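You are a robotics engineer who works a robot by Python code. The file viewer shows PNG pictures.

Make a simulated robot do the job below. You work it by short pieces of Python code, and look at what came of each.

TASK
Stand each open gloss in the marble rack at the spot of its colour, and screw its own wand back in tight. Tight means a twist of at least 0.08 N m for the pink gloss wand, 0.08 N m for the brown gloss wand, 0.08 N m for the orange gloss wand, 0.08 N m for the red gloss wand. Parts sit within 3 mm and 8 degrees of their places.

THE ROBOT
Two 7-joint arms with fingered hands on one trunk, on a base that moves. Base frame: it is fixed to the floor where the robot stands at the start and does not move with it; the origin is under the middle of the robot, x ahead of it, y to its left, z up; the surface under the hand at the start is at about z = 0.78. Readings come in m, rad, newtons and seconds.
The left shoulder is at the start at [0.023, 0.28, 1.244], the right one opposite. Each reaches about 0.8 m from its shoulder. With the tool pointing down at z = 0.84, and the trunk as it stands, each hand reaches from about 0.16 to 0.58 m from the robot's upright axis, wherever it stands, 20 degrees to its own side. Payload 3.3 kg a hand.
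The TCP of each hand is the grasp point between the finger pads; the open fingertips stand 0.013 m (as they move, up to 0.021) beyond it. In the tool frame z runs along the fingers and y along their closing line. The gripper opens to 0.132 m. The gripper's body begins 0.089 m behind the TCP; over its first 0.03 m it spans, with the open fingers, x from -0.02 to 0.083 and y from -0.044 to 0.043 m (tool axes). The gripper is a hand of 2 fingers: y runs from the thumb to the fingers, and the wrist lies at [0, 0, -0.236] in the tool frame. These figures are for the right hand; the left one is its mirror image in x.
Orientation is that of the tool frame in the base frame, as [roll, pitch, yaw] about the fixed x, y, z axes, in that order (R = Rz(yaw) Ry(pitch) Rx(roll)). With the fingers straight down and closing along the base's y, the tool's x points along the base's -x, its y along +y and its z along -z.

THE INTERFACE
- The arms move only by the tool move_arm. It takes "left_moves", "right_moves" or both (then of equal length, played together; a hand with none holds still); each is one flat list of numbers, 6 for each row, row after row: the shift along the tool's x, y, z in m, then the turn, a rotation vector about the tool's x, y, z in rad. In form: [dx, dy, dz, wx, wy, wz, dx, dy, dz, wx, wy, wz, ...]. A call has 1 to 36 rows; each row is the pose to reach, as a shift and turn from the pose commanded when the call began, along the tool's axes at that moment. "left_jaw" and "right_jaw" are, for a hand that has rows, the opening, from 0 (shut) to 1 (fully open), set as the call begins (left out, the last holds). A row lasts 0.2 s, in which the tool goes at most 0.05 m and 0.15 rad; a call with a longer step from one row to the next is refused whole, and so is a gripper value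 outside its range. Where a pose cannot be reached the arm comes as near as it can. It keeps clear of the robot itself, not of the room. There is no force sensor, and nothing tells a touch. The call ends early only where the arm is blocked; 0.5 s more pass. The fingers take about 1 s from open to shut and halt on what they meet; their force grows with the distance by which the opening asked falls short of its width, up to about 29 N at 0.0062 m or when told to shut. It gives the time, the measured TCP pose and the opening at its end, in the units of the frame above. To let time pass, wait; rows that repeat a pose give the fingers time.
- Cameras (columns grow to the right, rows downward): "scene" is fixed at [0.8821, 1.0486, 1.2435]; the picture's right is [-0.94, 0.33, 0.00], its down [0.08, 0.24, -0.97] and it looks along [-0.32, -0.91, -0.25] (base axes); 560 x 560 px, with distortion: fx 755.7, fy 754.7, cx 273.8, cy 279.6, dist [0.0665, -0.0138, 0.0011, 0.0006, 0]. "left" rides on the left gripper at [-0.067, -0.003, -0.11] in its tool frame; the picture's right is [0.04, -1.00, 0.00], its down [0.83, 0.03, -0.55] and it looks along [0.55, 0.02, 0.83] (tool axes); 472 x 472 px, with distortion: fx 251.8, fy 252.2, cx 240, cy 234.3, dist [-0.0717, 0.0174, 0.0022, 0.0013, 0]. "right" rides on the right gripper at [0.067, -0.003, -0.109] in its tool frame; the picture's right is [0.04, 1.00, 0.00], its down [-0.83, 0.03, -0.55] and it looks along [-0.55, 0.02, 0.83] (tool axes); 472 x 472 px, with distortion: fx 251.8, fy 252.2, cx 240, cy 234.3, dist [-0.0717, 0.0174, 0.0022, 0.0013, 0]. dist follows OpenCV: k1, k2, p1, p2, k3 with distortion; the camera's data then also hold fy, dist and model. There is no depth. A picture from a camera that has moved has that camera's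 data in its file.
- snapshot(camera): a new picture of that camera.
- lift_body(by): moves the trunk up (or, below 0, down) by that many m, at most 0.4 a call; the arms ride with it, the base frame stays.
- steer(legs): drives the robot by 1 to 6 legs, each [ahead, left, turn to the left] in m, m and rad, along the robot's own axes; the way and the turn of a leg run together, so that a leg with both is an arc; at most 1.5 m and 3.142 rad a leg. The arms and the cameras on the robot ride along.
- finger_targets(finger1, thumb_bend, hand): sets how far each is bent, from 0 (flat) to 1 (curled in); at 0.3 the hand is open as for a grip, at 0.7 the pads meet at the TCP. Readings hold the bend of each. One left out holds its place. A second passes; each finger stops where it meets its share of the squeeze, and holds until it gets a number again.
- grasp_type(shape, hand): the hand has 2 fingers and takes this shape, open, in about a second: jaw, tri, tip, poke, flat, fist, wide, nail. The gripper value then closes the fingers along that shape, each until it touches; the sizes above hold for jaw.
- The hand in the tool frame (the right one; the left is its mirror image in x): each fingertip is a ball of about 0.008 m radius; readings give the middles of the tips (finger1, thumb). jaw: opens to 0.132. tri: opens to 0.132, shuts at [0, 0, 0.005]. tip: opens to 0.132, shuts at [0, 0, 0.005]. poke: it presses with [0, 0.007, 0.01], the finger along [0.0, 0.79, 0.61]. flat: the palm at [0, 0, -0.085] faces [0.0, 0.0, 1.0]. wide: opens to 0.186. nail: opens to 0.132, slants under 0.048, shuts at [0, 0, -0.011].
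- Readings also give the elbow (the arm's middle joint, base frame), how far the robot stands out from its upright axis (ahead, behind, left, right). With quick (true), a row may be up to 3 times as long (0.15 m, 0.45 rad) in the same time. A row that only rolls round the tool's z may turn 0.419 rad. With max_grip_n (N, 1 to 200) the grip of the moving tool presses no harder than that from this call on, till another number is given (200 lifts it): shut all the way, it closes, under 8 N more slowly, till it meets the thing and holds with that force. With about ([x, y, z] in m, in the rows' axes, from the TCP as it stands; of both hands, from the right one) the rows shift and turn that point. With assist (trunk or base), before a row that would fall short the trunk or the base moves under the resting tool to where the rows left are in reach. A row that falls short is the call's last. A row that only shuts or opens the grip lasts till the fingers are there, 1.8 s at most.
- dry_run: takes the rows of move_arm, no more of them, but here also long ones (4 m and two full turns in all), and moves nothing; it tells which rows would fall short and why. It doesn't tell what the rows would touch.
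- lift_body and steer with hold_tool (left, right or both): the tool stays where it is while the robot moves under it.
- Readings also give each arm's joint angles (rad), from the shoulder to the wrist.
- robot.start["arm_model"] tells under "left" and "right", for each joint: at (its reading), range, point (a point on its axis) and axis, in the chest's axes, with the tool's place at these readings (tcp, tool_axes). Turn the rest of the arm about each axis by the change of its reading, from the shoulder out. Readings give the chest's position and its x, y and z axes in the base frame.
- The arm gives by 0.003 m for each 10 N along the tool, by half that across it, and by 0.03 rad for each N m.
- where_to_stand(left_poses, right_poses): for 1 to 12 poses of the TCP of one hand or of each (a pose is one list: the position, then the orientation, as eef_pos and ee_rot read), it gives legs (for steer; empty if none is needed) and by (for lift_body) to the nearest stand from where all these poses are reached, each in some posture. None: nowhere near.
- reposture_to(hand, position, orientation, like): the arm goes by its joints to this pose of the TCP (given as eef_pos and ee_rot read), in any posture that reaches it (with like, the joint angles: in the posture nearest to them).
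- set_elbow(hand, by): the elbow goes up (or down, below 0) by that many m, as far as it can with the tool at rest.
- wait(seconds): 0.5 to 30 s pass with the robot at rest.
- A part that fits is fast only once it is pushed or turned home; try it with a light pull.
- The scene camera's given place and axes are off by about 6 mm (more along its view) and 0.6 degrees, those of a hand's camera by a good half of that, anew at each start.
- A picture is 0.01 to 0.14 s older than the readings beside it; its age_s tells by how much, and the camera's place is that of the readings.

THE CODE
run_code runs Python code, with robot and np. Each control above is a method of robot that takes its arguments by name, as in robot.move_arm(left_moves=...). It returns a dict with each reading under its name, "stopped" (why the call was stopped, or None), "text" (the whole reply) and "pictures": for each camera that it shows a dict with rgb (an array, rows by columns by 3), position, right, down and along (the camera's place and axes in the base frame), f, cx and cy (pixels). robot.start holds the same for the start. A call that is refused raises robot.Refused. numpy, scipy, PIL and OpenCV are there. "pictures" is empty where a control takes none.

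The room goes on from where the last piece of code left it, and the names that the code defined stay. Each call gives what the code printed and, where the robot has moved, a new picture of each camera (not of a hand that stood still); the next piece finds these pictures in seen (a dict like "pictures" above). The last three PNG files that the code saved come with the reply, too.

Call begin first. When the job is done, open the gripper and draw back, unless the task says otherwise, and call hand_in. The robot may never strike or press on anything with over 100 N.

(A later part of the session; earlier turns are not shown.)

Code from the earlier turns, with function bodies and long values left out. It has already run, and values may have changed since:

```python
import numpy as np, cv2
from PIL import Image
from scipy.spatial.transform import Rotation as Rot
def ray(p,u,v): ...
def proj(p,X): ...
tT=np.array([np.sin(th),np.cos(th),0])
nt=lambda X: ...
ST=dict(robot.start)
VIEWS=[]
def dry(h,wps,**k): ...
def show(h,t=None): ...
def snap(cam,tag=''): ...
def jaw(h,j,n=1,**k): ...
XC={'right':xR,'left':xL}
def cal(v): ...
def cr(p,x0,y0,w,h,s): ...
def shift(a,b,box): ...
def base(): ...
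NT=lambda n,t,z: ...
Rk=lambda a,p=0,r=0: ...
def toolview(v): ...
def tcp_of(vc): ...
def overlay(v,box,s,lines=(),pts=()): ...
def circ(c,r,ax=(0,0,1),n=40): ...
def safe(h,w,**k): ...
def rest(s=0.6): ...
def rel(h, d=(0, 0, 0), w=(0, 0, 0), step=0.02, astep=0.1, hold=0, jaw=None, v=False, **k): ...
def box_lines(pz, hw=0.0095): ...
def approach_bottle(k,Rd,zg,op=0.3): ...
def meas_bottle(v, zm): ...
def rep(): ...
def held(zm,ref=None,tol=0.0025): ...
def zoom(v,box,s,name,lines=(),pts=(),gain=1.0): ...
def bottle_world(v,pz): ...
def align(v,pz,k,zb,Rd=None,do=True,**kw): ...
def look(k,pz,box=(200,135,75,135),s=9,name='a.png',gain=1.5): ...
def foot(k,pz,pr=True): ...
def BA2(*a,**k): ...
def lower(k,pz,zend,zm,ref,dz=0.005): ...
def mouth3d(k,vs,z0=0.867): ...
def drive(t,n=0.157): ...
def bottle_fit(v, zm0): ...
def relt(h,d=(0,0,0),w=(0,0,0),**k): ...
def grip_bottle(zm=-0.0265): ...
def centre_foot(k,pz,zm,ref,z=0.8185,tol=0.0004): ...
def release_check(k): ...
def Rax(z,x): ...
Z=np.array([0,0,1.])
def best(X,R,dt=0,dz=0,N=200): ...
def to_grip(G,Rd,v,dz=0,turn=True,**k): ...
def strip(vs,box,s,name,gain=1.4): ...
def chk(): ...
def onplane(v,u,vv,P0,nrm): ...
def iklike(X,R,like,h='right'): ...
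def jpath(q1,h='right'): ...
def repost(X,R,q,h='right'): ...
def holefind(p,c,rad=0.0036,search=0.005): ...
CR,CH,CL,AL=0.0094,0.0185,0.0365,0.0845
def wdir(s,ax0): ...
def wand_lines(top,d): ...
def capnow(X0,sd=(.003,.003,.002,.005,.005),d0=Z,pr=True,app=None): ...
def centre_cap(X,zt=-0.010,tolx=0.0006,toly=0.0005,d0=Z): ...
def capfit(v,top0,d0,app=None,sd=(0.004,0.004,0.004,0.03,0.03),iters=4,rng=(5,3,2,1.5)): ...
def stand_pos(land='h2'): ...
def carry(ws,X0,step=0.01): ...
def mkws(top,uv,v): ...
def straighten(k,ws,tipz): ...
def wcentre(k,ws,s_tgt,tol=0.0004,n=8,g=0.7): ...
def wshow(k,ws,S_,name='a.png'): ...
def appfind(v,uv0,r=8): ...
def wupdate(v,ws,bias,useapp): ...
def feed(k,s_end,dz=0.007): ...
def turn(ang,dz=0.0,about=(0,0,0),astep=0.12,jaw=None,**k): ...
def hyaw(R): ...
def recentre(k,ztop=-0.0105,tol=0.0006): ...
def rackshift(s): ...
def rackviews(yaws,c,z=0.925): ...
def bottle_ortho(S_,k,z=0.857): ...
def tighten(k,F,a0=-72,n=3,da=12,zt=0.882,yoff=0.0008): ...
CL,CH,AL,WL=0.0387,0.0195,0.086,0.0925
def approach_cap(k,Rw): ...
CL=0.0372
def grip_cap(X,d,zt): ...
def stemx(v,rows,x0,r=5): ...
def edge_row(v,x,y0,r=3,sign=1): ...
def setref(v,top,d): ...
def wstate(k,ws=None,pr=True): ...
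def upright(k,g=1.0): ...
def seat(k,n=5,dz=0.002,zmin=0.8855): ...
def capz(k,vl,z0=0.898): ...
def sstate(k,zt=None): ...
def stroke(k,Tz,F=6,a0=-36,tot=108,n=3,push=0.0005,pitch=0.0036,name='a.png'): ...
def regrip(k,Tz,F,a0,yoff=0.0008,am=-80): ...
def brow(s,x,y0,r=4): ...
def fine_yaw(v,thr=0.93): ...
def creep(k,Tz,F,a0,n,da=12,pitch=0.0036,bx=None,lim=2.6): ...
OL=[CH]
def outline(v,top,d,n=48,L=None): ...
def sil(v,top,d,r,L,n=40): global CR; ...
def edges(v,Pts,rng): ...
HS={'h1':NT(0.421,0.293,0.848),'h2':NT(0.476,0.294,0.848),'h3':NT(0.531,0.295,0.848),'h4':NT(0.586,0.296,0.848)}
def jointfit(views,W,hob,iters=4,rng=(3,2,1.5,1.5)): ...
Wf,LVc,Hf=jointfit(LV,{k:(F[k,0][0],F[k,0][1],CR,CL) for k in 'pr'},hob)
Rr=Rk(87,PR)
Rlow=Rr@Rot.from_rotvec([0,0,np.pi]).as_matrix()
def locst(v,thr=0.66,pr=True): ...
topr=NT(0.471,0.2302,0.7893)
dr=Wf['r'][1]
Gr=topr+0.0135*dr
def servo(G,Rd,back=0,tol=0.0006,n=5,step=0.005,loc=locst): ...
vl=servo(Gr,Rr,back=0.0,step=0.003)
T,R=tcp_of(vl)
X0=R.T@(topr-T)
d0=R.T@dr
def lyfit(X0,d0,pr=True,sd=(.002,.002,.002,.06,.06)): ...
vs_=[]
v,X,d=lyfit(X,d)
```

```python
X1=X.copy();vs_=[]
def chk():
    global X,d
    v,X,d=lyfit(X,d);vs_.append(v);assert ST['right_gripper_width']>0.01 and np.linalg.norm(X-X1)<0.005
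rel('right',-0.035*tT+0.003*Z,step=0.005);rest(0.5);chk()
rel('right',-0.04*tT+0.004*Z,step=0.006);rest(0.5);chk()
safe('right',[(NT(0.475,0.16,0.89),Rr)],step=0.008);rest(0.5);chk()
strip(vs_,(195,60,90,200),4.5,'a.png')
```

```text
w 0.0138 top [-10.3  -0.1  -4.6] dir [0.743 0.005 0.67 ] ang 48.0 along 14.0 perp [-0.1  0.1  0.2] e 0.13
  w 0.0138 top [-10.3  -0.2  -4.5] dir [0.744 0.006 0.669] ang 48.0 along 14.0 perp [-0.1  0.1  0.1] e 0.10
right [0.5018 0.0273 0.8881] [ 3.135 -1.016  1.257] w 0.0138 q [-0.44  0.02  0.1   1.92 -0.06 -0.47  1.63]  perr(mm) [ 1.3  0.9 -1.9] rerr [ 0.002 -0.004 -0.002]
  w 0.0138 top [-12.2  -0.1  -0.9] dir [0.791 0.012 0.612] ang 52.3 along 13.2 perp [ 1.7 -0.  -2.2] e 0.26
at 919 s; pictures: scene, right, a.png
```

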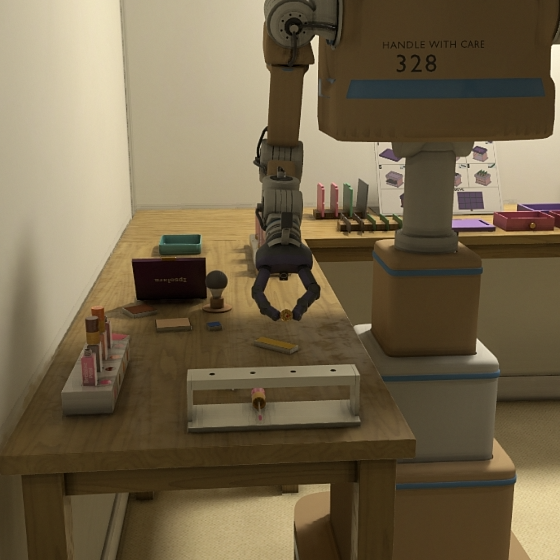

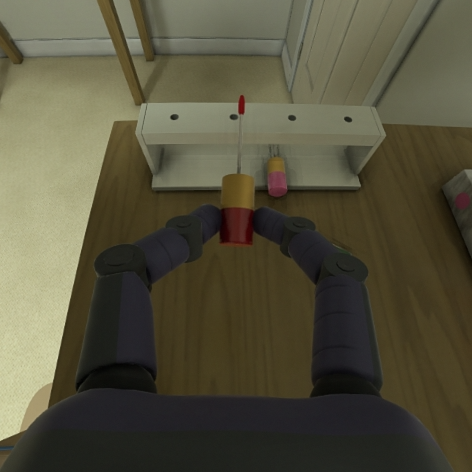

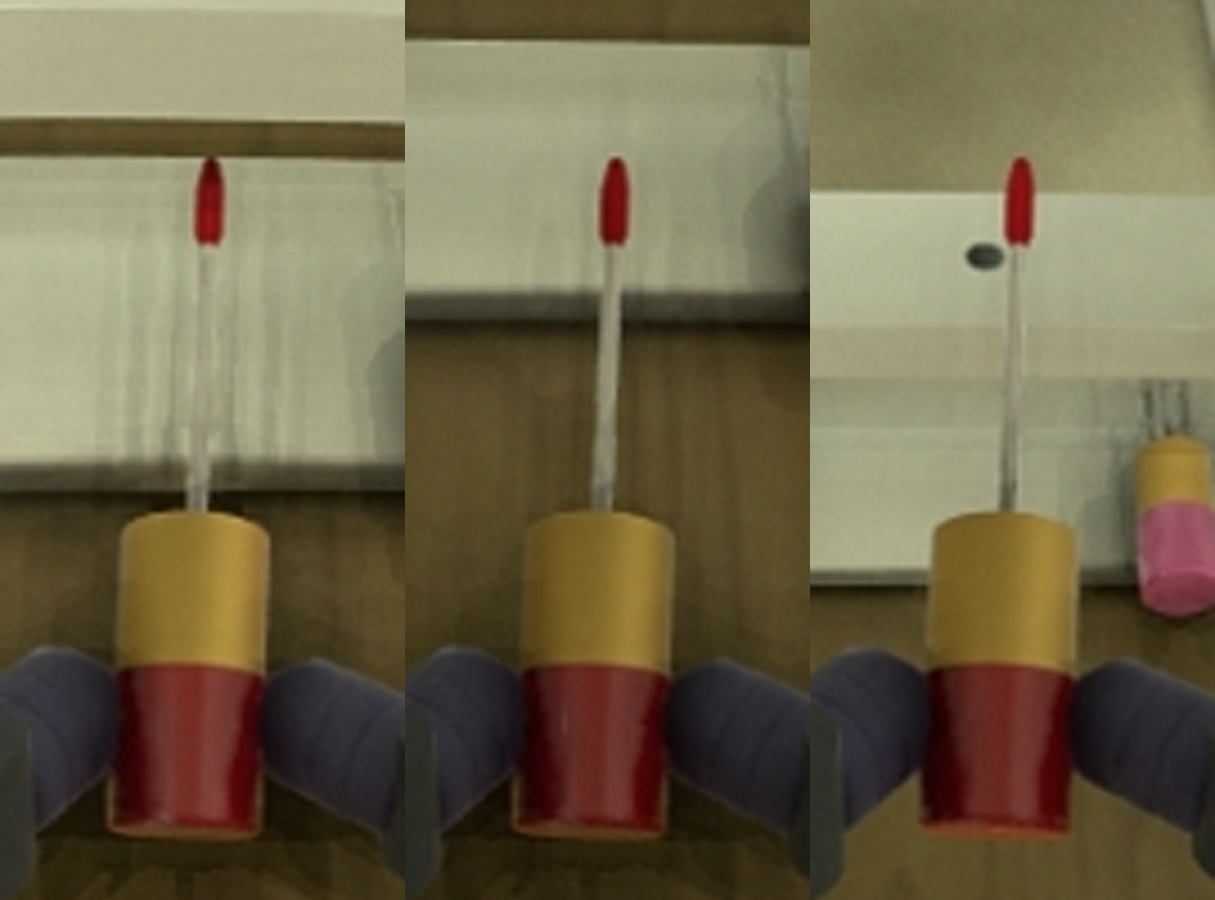

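```python
X,d=np.array([-0.0103,-0.0002,-0.0044]),np.array([0.743,0.008,0.669]);XR,DR=X.copy(),d.copy();vs_=[vs_[1]]
print(dry('right',[(None,Rr@Rot.from_rotvec([0,0,-1.57]).as_matrix()),(None,Rlow)]))
turn(-np.pi/2,astep=0.08);rest(0.5);v,_,_=lyfit(X,d);vs_.append(v);assert ST['right_gripper_width']>0.01
turn(-np.pi/2,astep=0.08);rest(0.5);v,_,_=lyfit(X,d);vs_.append(v);show('right')
strip(vs_,(195,60,90,200),4.5,'a.png')
```

```text
every row is in reach
right fingertips at the last pose, as now bent (base frame): [[0.488, 0.036, 0.888], [0.516, 0.027, 0.888]]
  w 0.0138 top [-11.4  -0.1  -1.5] dir [0.749 0.002 0.663] ang 48.5 along 12.9 perp [ 1.8  0.1 -2. ] e 0.23
  w 0.0138 top [-12.   -0.   -1.1] dir [0.79  0.001 0.613] ang 52.2 along 13.3 perp [ 1.5  0.  -2. ] e 0.33
right [0.502  0.0273 0.8914] [ 3.142  1.014 -1.894] w 0.0138 q [-0.33  0.56 -0.51  1.92  0.5  -0.53 -1.14]
at 929 s; pictures: scene, right, a.png
```

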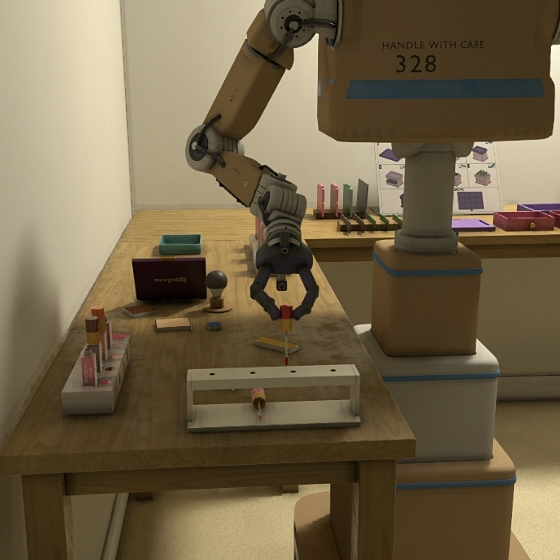

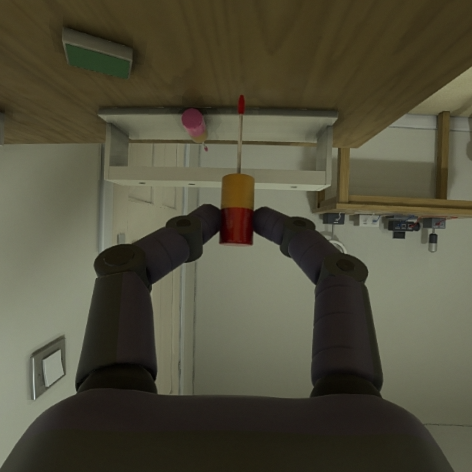

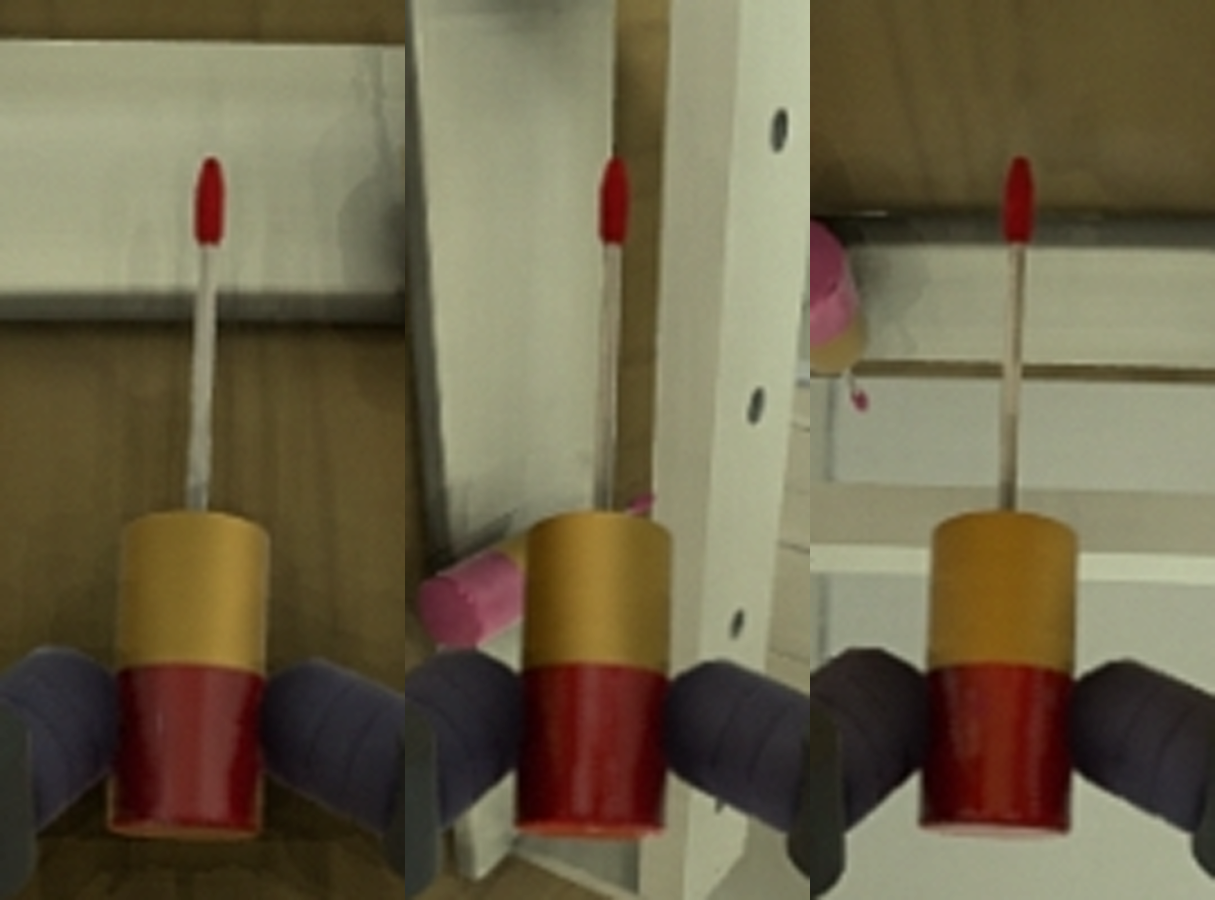

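```python
def redtip(v,box,s=14): 
    return np.clip(cr(v,*box,s)*1.5,0,255).astype(np.uint8)
T0,R0=tcp_of(vl)   # hand at the grip
tv=toolview(v)
ims=[]
cands=[x for x in VIEWS if x['cam']=='right'][-140:]
tipW=topr+0.0915*dr;print(nt(tipW))
sel=[]
for i,x in enumerate(cands):
    xc=cal(x);p=nt(xc['position'])
    if p[1]>0.30 and p[0]>0.6 and p[2]<1.1:
        u=proj(xc,tipW);sel.append(xc);print(i,p,np.round(u,1))
for xc in sel[-14:][::2]:
    u=proj(xc,tipW);ims.append(np.clip(overlay(xc,(int(u[0])-8,int(u[1])-8,20,16),10,pts=[tipW])*1.5,0,255).astype(np.uint8))
Image.fromarray(np.hstack(ims)).save('a.png')
Image.fromarray(redtip(v,(230,88,24,32),20)).save('b.png')
```

```text
[0.4758 0.3181 0.8141]
0 [0.6755 0.3235 1.0303] [234.3 274.2]
1 [0.6784 0.323  1.0672] [236.3 256. ]
at 929 s; pictures: a.png, b.png
```

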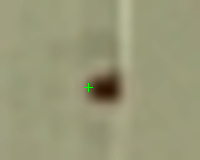

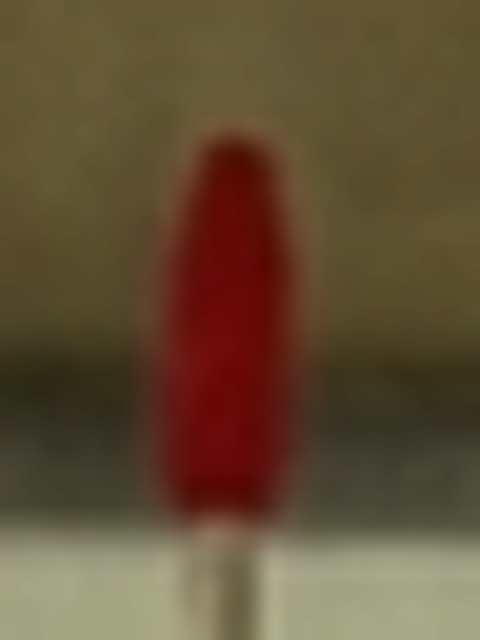

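```python
tipT=R0.T@(tipW-T0);print(tipT,proj(tv,tipT))
def tipfind(v,u0):
    f=np.asarray(v['rgb']).astype(float);x0,y0=int(round(u0[0])),int(round(u0[1]))
    g=(f[...,0]-f[...,1])/(f[...,0]+f[...,1]+10);P_=g[y0-8:y0+26,x0-10:x0+11];bg=np.percentile(P_,40);pk=np.percentile(P_,97)
    w=np.clip((P_-bg)/(pk-bg)*2-0.6,0,1);yy,xx=np.mgrid[y0-8:y0+26,x0-10:x0+11];return np.array([(w*xx).sum(),(w*yy).sum()])/w.sum()
AR0=tipfind(v,(241.1,94.2));print(AR0,[tipfind(x,(241.1,94.2)) for x in vs_])
o,dd=ray(tv,241.1,94.2);tipT=o+dd*((tipT-o)@dd);print(tipT,np.linalg.norm(tipT-XR))
DR=(tipT-XR)/np.linalg.norm(tipT-XR);print(DR,np.degrees(np.arctan2(DR[0],DR[2])))
def upR(dT,yaw=-90):
    R=Rk(yaw,-np.arctan2(dT[0],dT[2]));w=np.cross(R@dT,-Z);return Rot.from_rotvec(w).as_matrix()@R
Ru=upR(DR);print(Ru@DR)
H=HS['h3']
w=[(NT(0.49,0.19,0.945),Ru),(H+[0,0,0.018]-Ru@tipT,Ru)]
print(dry('right',w+[(H-[0,0,0.054]-Ru@tipT,Ru)]))
safe('right',w,step=0.008,astep=0.05);rest(0.7)
v=snap('right');vl=locst(v);T,R=tcp_of(vl);print(nt(T+R@tipT-H),nt(R@DR),tipfind(v,(241.1,94.2)))
zoom(vl,(200,50,85,110),8,'a.png',[circ(H,0.0036)],[T+R@tipT],gain=1.3)
```

```text
[0.0574 0.0005 0.0573] [241.8117  97.1844]
[240.9329 104.6186] [array([241.1419, 104.9159]), array([241.2259, 104.5806]), array([240.9329, 104.6186])]
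[0.0591 0.     0.0574] 0.09294117715935284
[0.7465 0.0022 0.6654] 48.290015594259216
[-0.  0. -1.]
every row is in reach
right fingertips at the last pose, as now bent (base frame): [[0.574, 0.147, 0.872], [0.604, 0.139, 0.872]]
right [0.5886 0.1381 0.9476] [ 3.138  0.845 -1.835] w 0.0138 q [ 0.19  0.72 -0.31  1.72 -0.44 -0.77 -0.52]  perr(mm) [-0.7 -0.4 -0.6] rerr [0.003 0.004 0.004]
holes ['h1', 'h2', 'h3', 'h4'] corr [ 1.  -0.5 -0.1  0.2 -1.   1.7]
[-0.0021 -0.0003  0.017 ] [-0.0062  0.0024 -1.    ] [240.8677 104.7058]
at 934 s; pictures: scene, right, a.png
```

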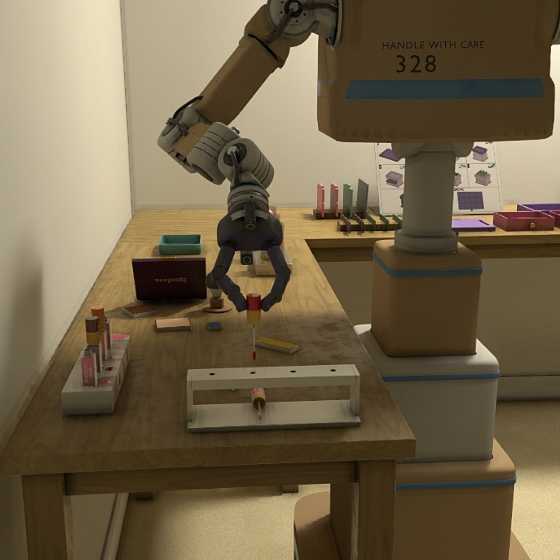

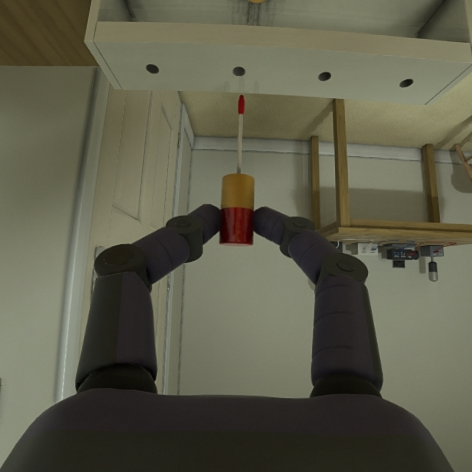

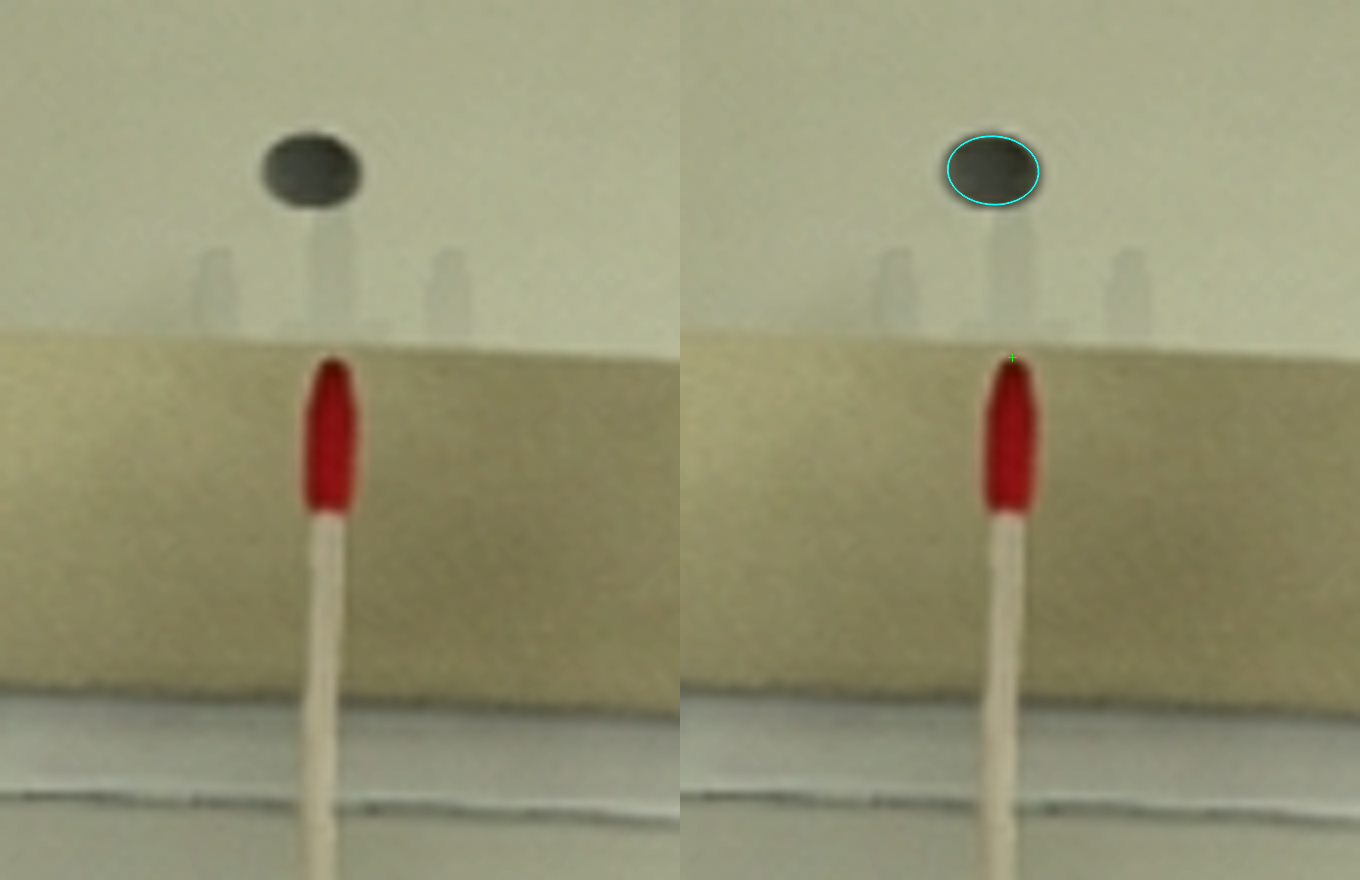

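```python
H=HS['h2']
def tipservo(H,h,tol=0.0005,n=6,step=0.004,Lref=None):
    for i in range(n):
        v=snap('right');vl=locst(v,pr=False);T,R=tcp_of(vl);tip=T+R@tipT;dw=R@DR
        c=tip if tip[2]>H[2] else tip+dw*(H[2]-tip[2])/dw[2]
        e=(H-c)*[1,1,0]+[0,0,H[2]+h-tip[2]]
        print('  err',np.round(nt(e)*1e3,1),'tilt',np.round(nt(dw)[:2],3),'w',ST['right_gripper_width'])
        if np.abs(nt(e)[:2]).max()<tol and abs(e[2])<0.001: break
        rel('right',e*(1 if np.linalg.norm(e)>0.004 else 0.75),step=step);rest(0.5)
    return vl
vs_=[tipservo(H,0.012,tol=0.001,step=0.006)];vs_.append(tipservo(H,0.005))
strip(vs_,(215,65,55,70),12,'a.png',gain=1.3);print(tipfind(vs_[-1],(241.1,94.2)))
```

```text
err [-53.   -0.6  -4.4] tilt [-0.006  0.002] w 0.0138
  err [ 0.5 -1.3  0.4] tilt [-0.006  0.002] w 0.0138
  err [-0.2 -0.9 -0.1] tilt [-0.006  0.002] w 0.0136
  err [-0.2 -0.9 -7.1] tilt [-0.006  0.002] w 0.0136
  err [ 0.3 -0.   1.6] tilt [-0.006  0.003] w 0.0135
  err [0.6 0.2 0.3] tilt [-0.006  0.002] w 0.0135
  err [ 0.   0.  -0.1] tilt [-0.006  0.002] w 0.0135
[240.9654 105.0146]
at 942 s; pictures: scene, right, a.png
```

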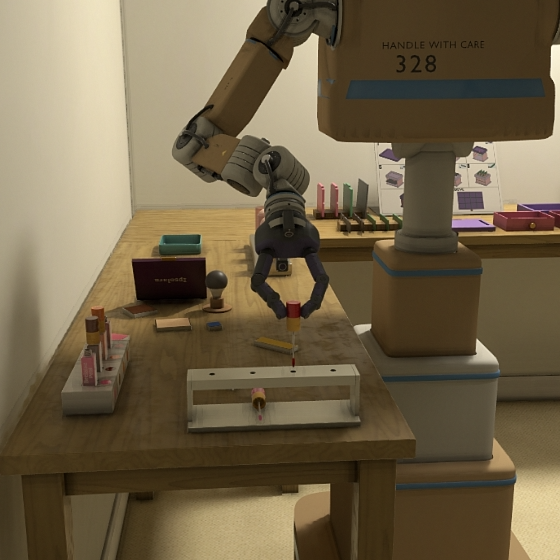

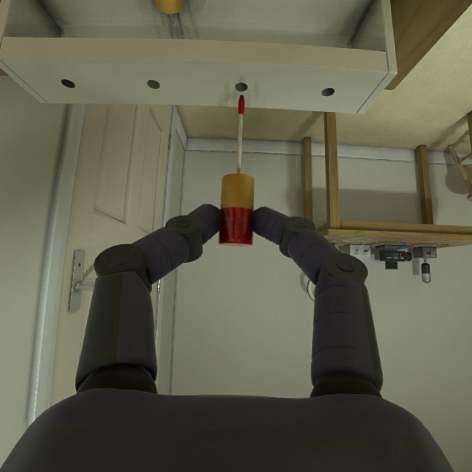

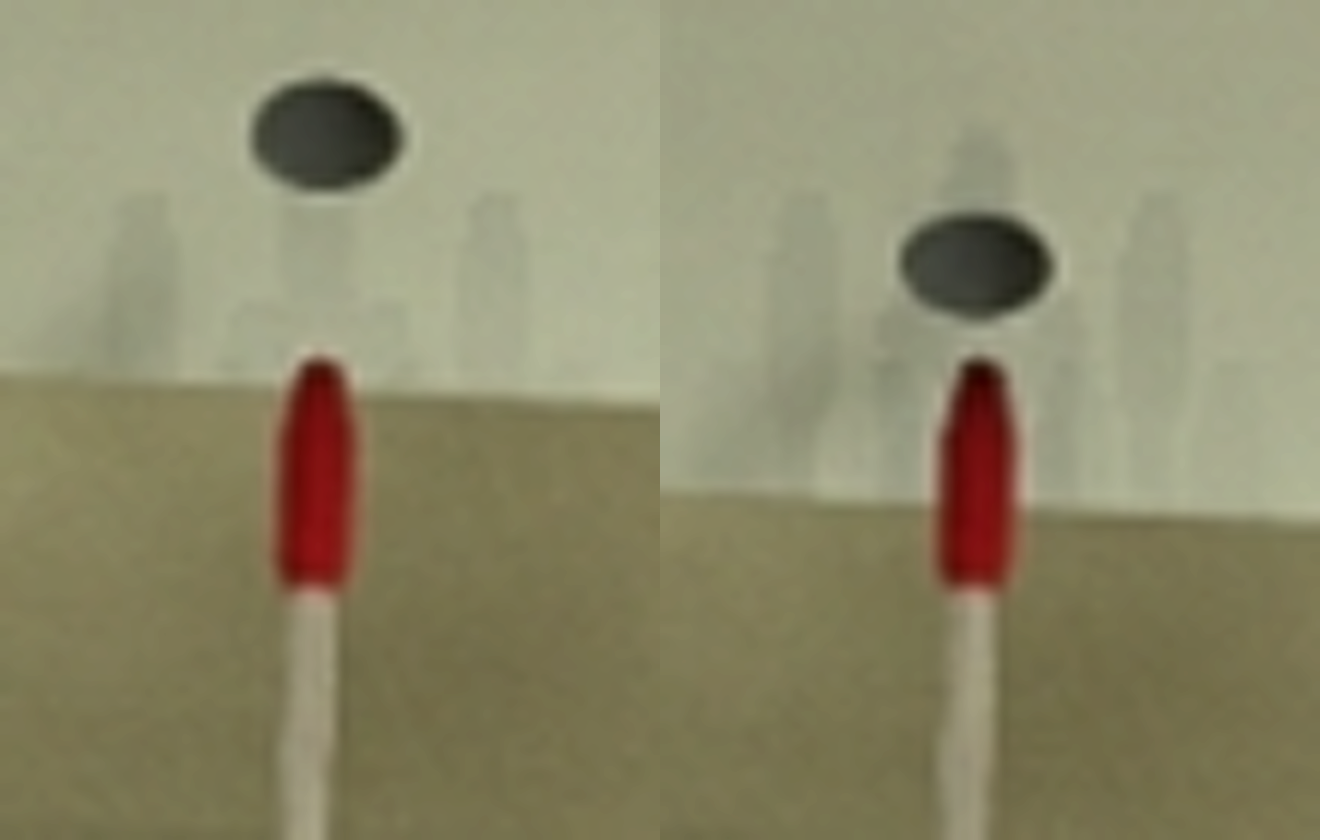

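```python
s=snap('scene');sc=s
try: print(list(XC))
except Exception as e: print(e)
T,R=tcp_of(vs_[-1]);tip=T+R@tipT
uh=proj(sc,H);ut=proj(sc,tip);ub=proj(sc,tip-0.013*(R@DR));uc=proj(sc,T+R@(XR+CH*DR)+CR*tT);print(uh,ut,ub,uc)
f=np.asarray(s['rgb']).astype(float)
print(np.round(f[352:377,291:297].sum(2)/3).astype(int));print(np.round((f[352:377,291:297,0]-f[352:377,291:297,1])).astype(int).T)
Image.fromarray(cr(s,280,345,28,36,24)).save('a.png')
```

```text
['right', 'left']
[294.8237 383.0303] [294.8724 379.5357] [294.8698 370.5165] [295.5325 330.122 ]
[[ 57  67  81  43  47  52]
 [ 38  54  85  47  58  60]
 [ 35  52  88  58  58  59]
 [ 51  60  91  61  60  61]
 [ 51  65  90  64  64  63]
 [ 51  65  85  64  64  64]
 [ 53  46  45  54  65  63]
 [ 57  38  23  41  66  65]
 [ 63  40  24  39  69  64]
 [ 63  36  23  37  71  65]
 [ 63  34  20  33  72  64]
 [ 64  36  17  31  72  65]
 [ 65  38  16  38  70  65]
 [ 64  42  15  52  72  66]
 [119  86  33 100 126 124]
 [127 118 102 125 128 125]
 [129 124 126 123 129 121]
 [137 132 127 132 133 121]
 [ 99  89  86  93 117 124]
 [ 12   7   7  10  42 128]
 [ 87  74  76  82 101 133]
 [132 130 126 125 136 132]
 [127 121 122 122 133 130]
 [129 122 123 123 134 133]
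 [130 127 127 131 135 135]]
[[12 12 12 12 14 17 21 26 28 29 29 27 24 20 15 12 11 10  8  7  8  9 11 11 10]
 [11 12 12 13 15 21 31 41 44 45 44 40 34 26 18 13 11  9  8  6  6  9 10 10  9]
 [10 12 13 13 15 23 36 48 52 52 50 45 39 29 20 13 11  9  7  6  6  8 10 10 10]
 [11 12 13 13 16 21 32 40 43 43 41 38 32 24 17 12 10 10  8  6  7  9  9 10 10]
 [11 13 13 14 14 17 22 26 27 28 28 26 23 18 13 12 11 11  9  8  9  9 10 10 10]
 [13 14 14 14 15 15 16 17 18 19 20 18 17 15 12 11 11 11 10 10 10  9 10 10 11]]
at 942 s; pictures: a.png
```

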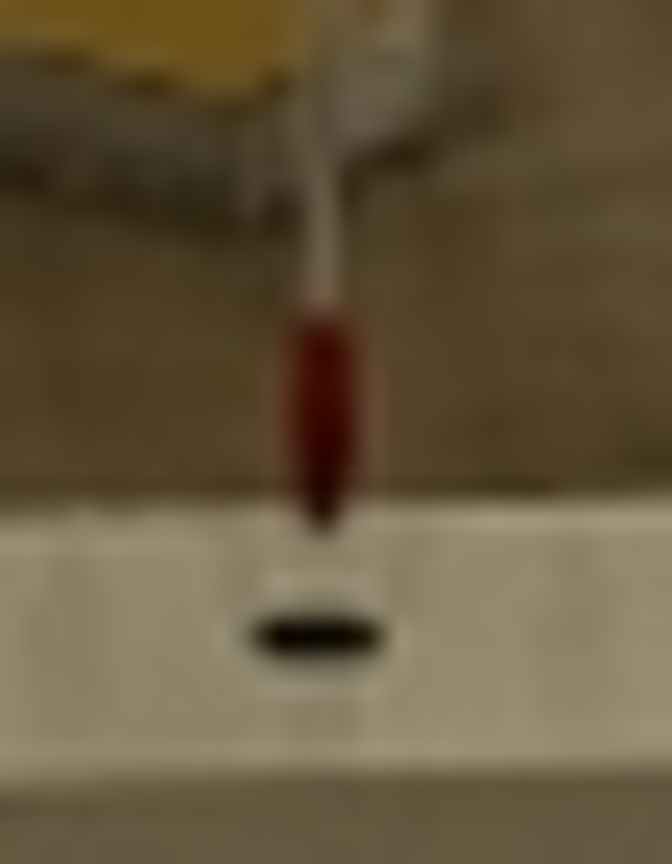

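```python
tipT=tipT-0.001*dd;DR=(tipT-XR)/np.linalg.norm(tipT-XR);LR=np.linalg.norm(tipT-XR);print(LR,np.degrees(np.arctan2(DR[0],DR[2])))
def capstate(v,ref): return np.round(shift(ref,v,(218,172,40,76))[0],2)
vs_=[tipservo(H,0.003,step=0.002)];ref=vs_[0]
for h in (-0.003,-0.010):
    vs_.append(tipservo(H,h,tol=0.0009,n=3,step=0.002));print(tipfind(vs_[-1],(241.1,94.2)),stemx(vs_[-1],[125,140,160],240))
strip(vs_,(205,60,70,195),5,'a.png',gain=1.3)
```

```text
0.09233670919369462 48.78270992037737
  err [ 0.   0.8 -2.7] tilt [-0.006 -0.007] w 0.0135
  err [ 0.1  0.6 -1.3] tilt [-0.006 -0.006] w 0.0135
  err [-0.5 -0.6 -0.7] tilt [-0.006 -0.006] w 0.0135
  err [-0.  -1.   0.1] tilt [-0.005 -0.006] w 0.0135
  err [-0.4  0.1 -0.4] tilt [-0.006 -0.007] w 0.0135
  err [-0.4  0.1 -6.4] tilt [-0.006 -0.007] w 0.0135
  err [0.3 2.1 0.3] tilt [-0.006 -0.007] w 0.0135
  err [ 0.6 -0.  -0.1] tilt [-0.006 -0.006] w 0.0135
[240.9958 104.1837] [240.4015 239.7568 239.7692]
  err [ 0.6 -0.  -7.1] tilt [-0.006 -0.006] w 0.0135
  err [-0.4 -0.5  0.1] tilt [-0.006 -0.007] w 0.0135
[240.9542 108.7125] [241.8235 239.9319 239.6761]
at 950 s; pictures: scene, right, a.png
```

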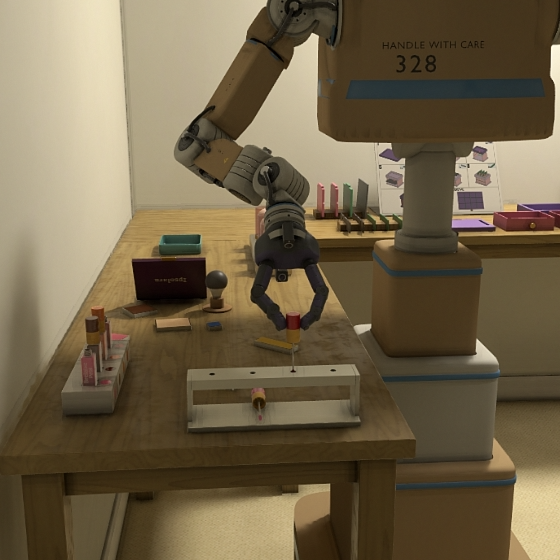

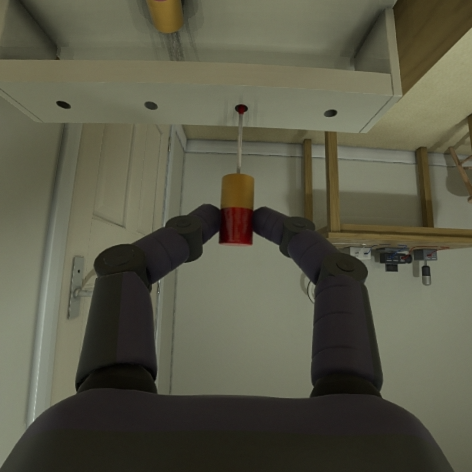

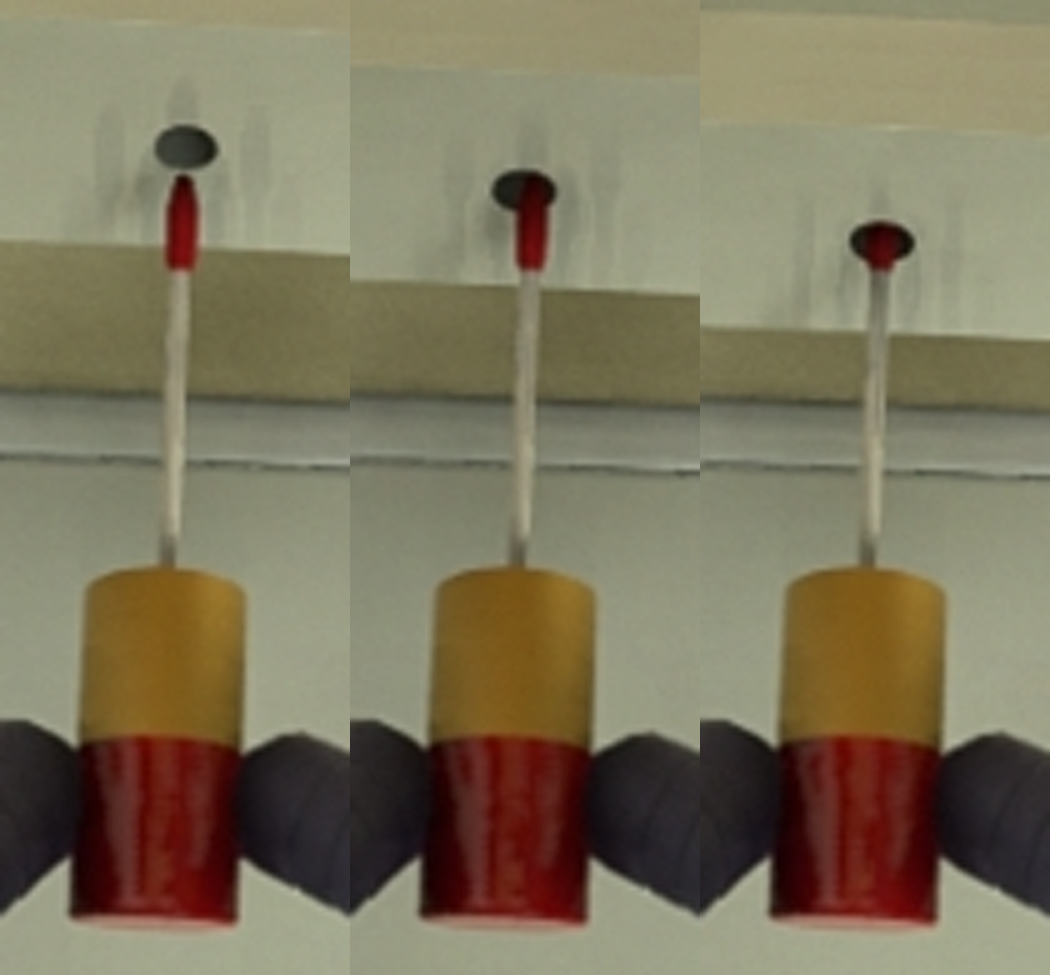

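```python
vs_=[]
for h in (-0.022,-0.036,-0.049,-0.0535):
    vs_.append(tipservo(H,h,tol=0.001,n=3,step=0.003));print(capstate(vs_[-1],ref))
strip(vs_,(200,110,75,145),4.8,'a.png',gain=1.3)
```

```text
err [ -0.4  -0.5 -11.9] tilt [-0.006 -0.007] w 0.0135
  err [0.8 0.  0.5] tilt [-0.006 -0.007] w 0.0135
[-0.02 -0.04]
  err [  0.8   0.  -13.5] tilt [-0.006 -0.007] w 0.0135
  err [-1.6  1.  -0.1] tilt [-0.006 -0.007] w 0.0135
  err [-0.  -0.1 -1.5] tilt [-0.006 -0.006] w 0.0135
[-0.01 -0.07]
  err [  0.5   0.7 -12.7] tilt [-0.006 -0.007] w 0.0135
  err [-0.3 -0.8 -0. ] tilt [-0.006 -0.006] w 0.0135
[-0.03  0.05]
  err [-0.3 -0.8 -4.5] tilt [-0.006 -0.006] w 0.0135
  err [-1.1 -0.4 -0. ] tilt [-0.006 -0.006] w 0.0135
  err [ 0.2 -0.4  0.4] tilt [-0.006 -0.006] w 0.0135
[-0.02 -0.16]
at 960 s; pictures: scene, right, a.png
```

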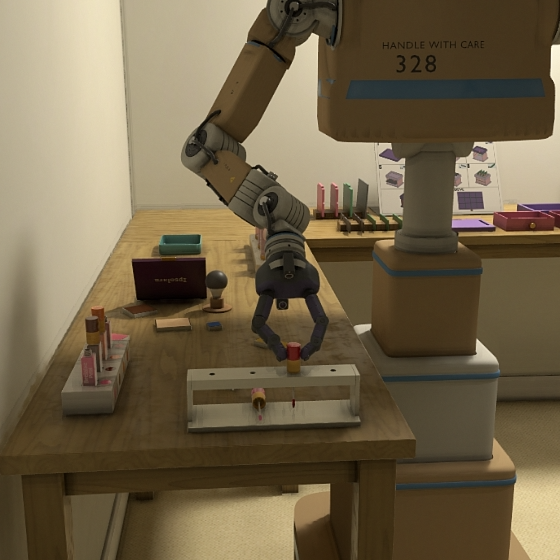

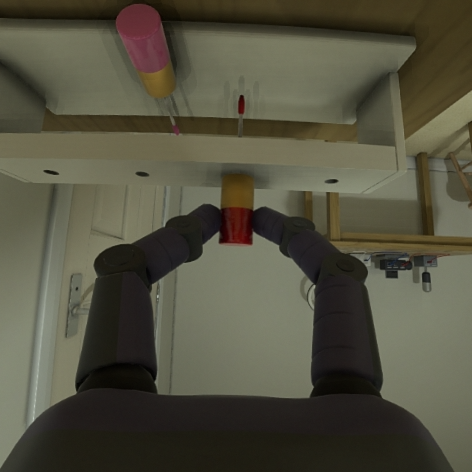

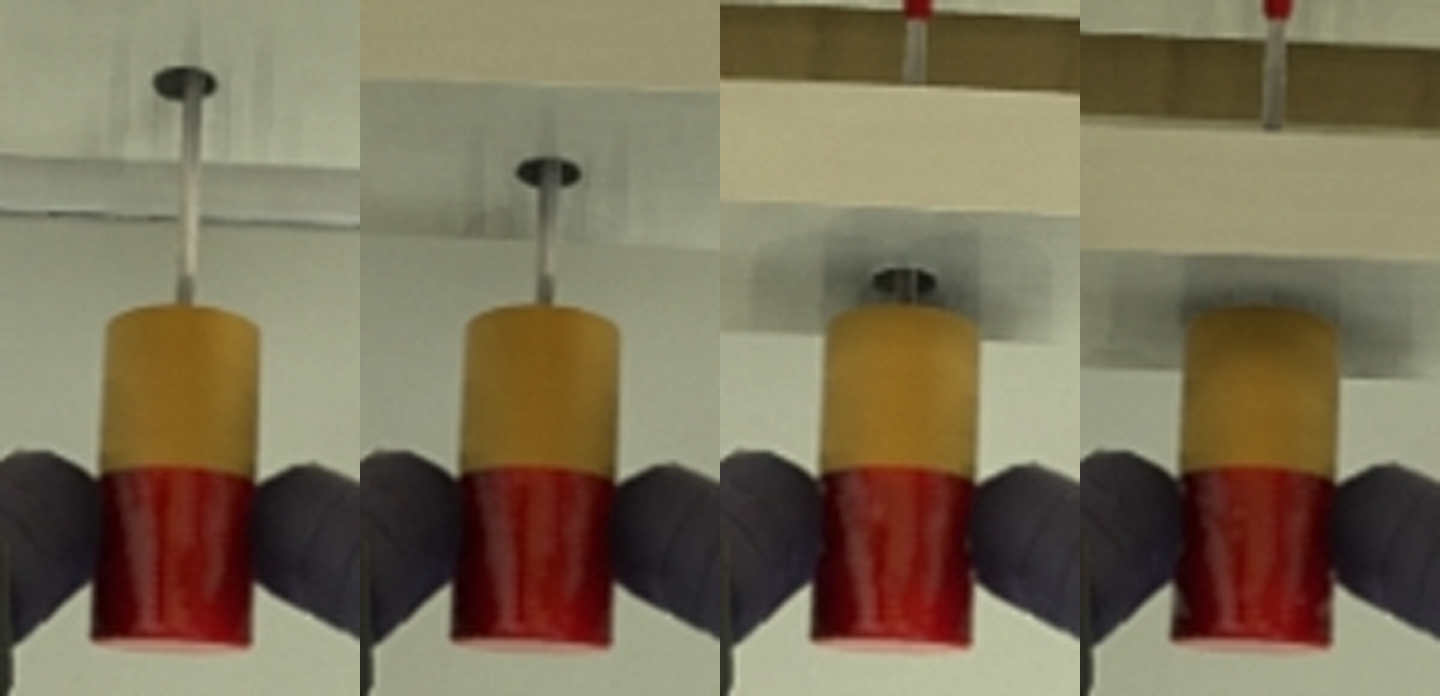

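```python
rel('right',(0,0,-0.0006));rest(0.5)
jaw('right',0.24);rest(0.6);v=snap('right');vs_=[v];print(capstate(v,ref))
relt('right',(0,0,-0.05),step=0.008);rest(0.5);vs_.append(snap('right'))
Rp=Rk(89.7,np.radians(48));Rplow=Rp@Rot.from_rotvec([0,0,np.pi]).as_matrix()
topp,dp=NT(0.5213,0.246,0.7975),NT(0.011,1,0.0);dp/=np.linalg.norm(dp);Gp=topp+0.0135*dp;print(Rp[:,1]@dp)
safe('right',[(NT(0.51,0.17,0.93),Rplow)],step=0.015);print(nt(np.array(ST['right_elbow'])))
print(dry('right',[(None,Rplow@Rot.from_rotvec([0,0,1.57]).as_matrix()),(None,Rp),(Gp-0.045*Rp[:,2],Rp),(Gp,Rp)]))
strip(vs_,(170,60,140,200),4,'a.png',gain=1.3)
```

```text
[ 0.17 -0.18]
0.012677589954398558
right [0.5371 0.0257 0.9291] [-3.136  0.84  -1.834] w 0.0296 q [-0.24  0.91 -0.42  2.1   0.05 -0.83 -0.63]  perr(mm) [ 0.2 -0.9 -0.9] rerr [ 0.001 -0.004  0.003]
[ 0.6608 -0.2256  1.1507]
right hand would fall short: row 8, 9 (row 8: joint 3, 7 at its end (1 is at the shoulder); short by 0.002 m and 0.14 rad; another posture of the arm reaches the last pose; with assist the robot looks for a place from which the rows are in reach)
right fingertips at the last pose, as now bent (base frame): [[0.597, 0.107, 0.794], [0.55, 0.12, 0.793]]
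at 967 s; pictures: scene, right, a.png
```

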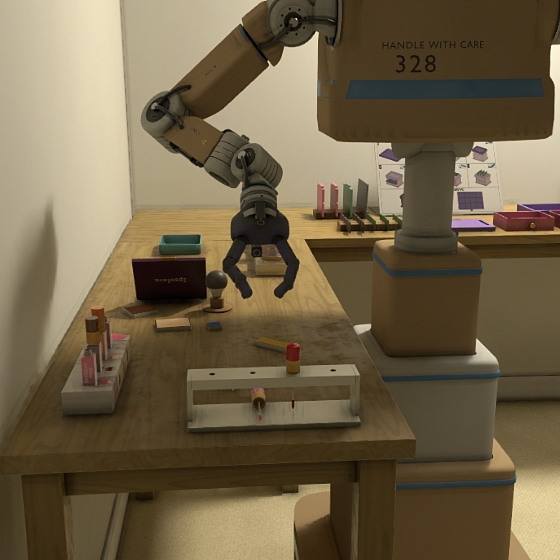

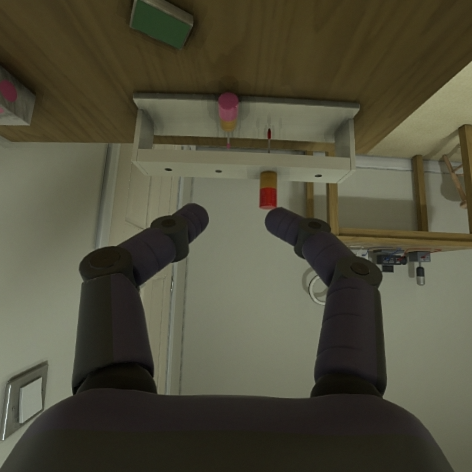

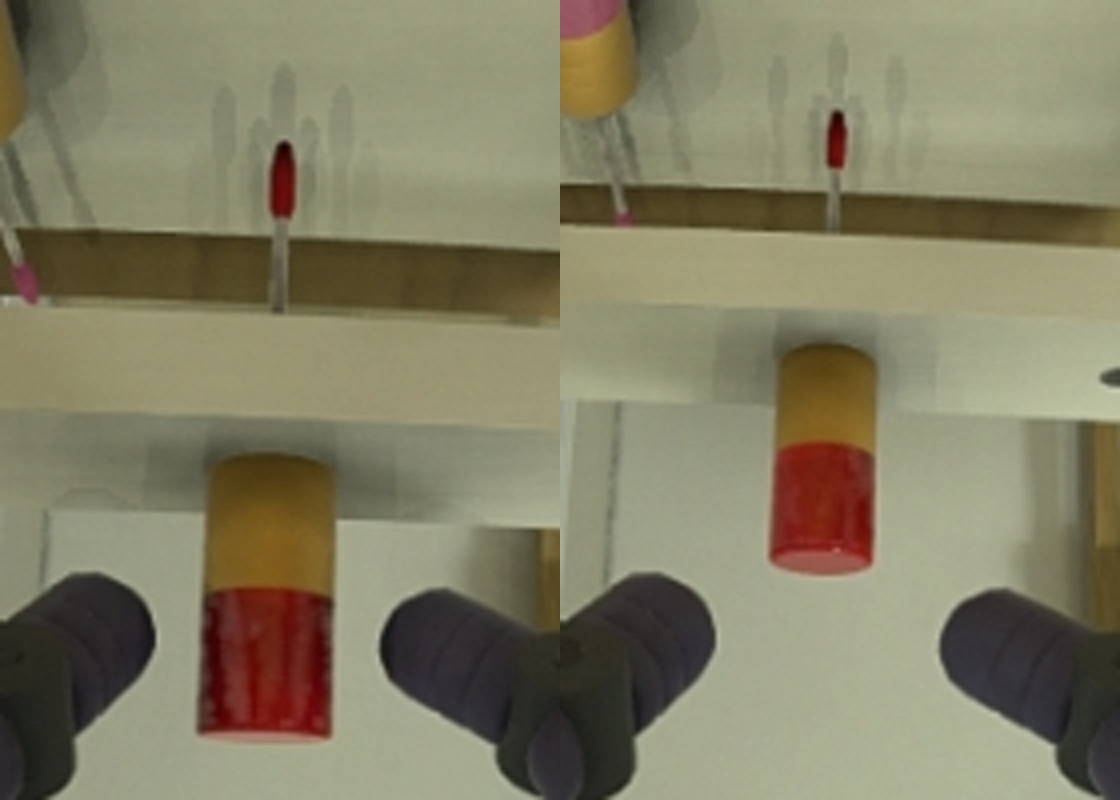

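```python
Rp=Rk(89.0,np.radians(48))
turn(np.pi,astep=0.25);show('right')
safe('right',[(NT(0.521,0.20,0.875),Rp),(Gp-0.045*Rp[:,2],Rp)],step=0.015,jaw=0.22);rest(0.7)
print(nt(np.array(ST['right_elbow'])));print(dry('right',[(Gp,Rp),(Gp+0.01*Z-0.08*tT,Rp)]))
v=snap('right');vl=locst(v)
OL[0]=0.038;Xw,dw,e=capfit(vl,topp,dp,sd=(.002,.002,.0005,.03,.03),rng=(3,2,1.5,1.5));print(nt(Xw),nt(dw),e);OL[0]=CH
zoom(vl,(170,100,150,150),4.5,'a.png',wand_lines(topp,dp),gain=1.4)
```

```text
right [0.5374 0.027  0.9283] [ 3.14  -0.834  1.303] w 0.0296 q [-0.31  0.21  0.27  2.08 -0.52 -0.88  2.06] 
right [0.5617 0.0768 0.8293] [ 3.141 -0.842  1.289] w 0.028 q [-0.11  0.16  0.16  1.53 -0.24 -0.56  1.76]  perr(mm) [-1.  -0.8  1.7] rerr [ 0.004 -0.002  0.001]
[ 0.4896 -0.2123  1.0532]
every row is in reach
right fingertips at the last pose, as now bent (base frame): [[0.575, 0.031, 0.803], [0.531, 0.044, 0.803]]
holes ['h1', 'h3', 'h4'] corr [-0.5 -0.6  0.4  0.  -0.4  1. ]
[0.5214 0.2459 0.7974] [ 0.0155  0.9997 -0.0161] 0.10940994350957563
at 973 s; pictures: scene, right, a.png
```

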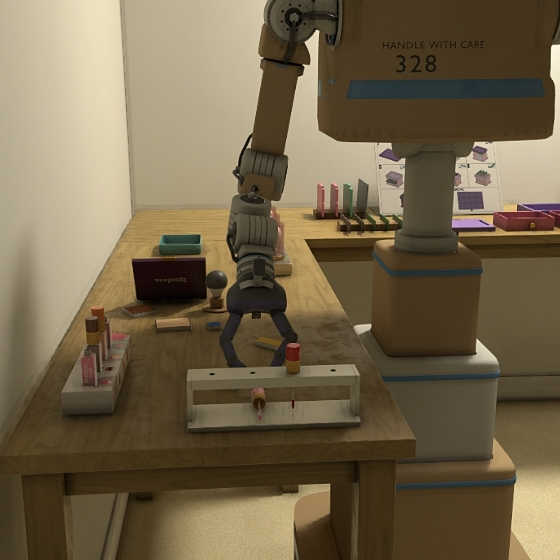

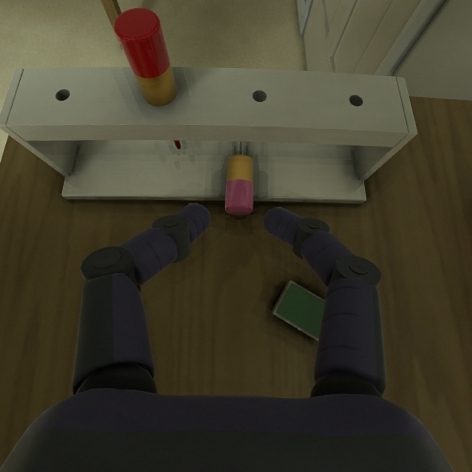

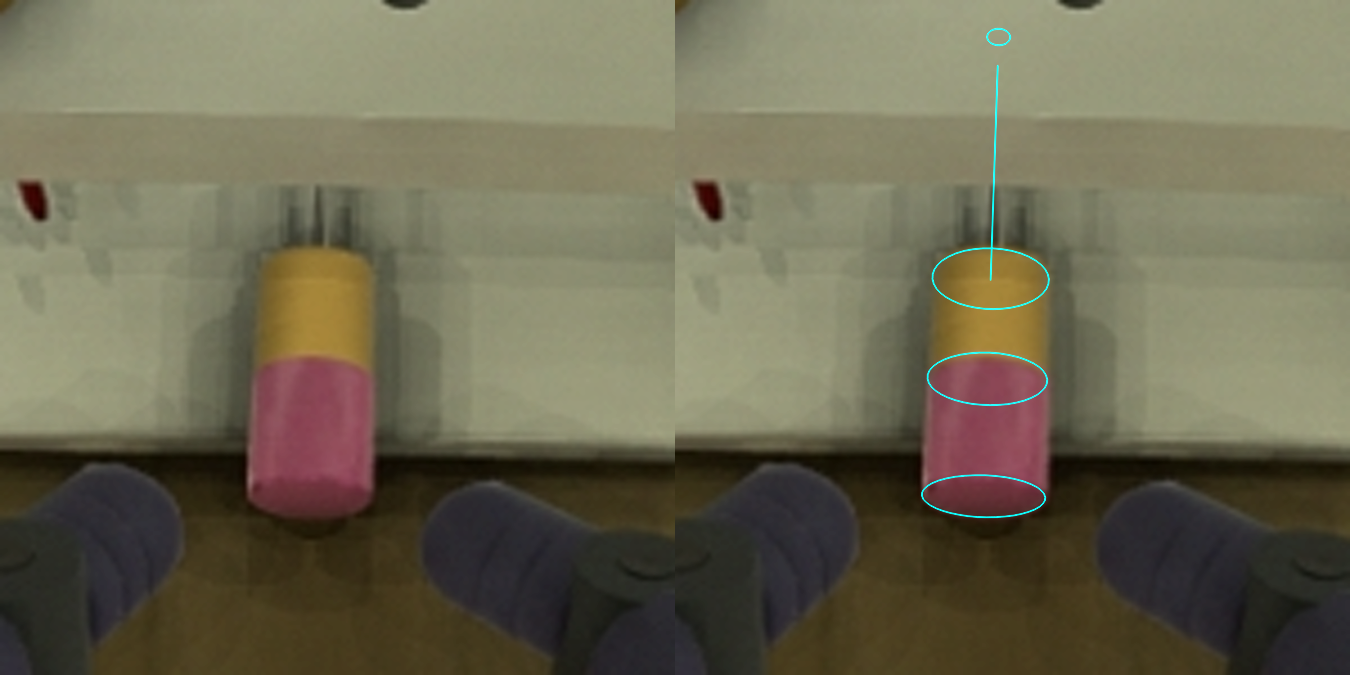

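```python
Gp=topp+0.0125*dp+0.0004*Z
vl=servo(Gp,Rp,back=0.012)
vl=servo(Gp,Rp,back=0.003,step=0.003,n=2)
vl=servo(Gp,Rp,back=0.0,step=0.002)
T0,R0=tcp_of(vl);X0=R0.T@(topp-T0);d0=R0.T@dp;print(X0,d0)
v,X,d=lyfit(X0,d0)
zoom(vl,(170,140,140,140),4.5,'a.png',wand_lines(topp,dp),gain=1.4)
```

```text
err [  1.4  19.3 -19.6] [-0.003  0.001  0.002]
  err [-1.2  0.8  0.2] [-0.004  0.001  0.002]
  err [-1.1  7.5 -5.8] [-0.004  0.001  0.002]
  err [0.1 0.2 0.5] [-0.003  0.001  0.001]
  err [ 0.1  2.5 -1.5] [-0.003  0.001  0.001]
  err [-0.2  0.3 -0.1] [-0.003  0.003  0.001]
[-0.0085 -0.0002 -0.0038] [ 0.6668 -0.0005  0.7452]
  w 0.0305 top [-8.6  0.  -4. ] dir [ 0.664 -0.003  0.748] ang 41.6 along 12.5 perp [ 0.3  0.  -0.3] e 0.11
at 978 s; pictures: scene, right, a.png
```

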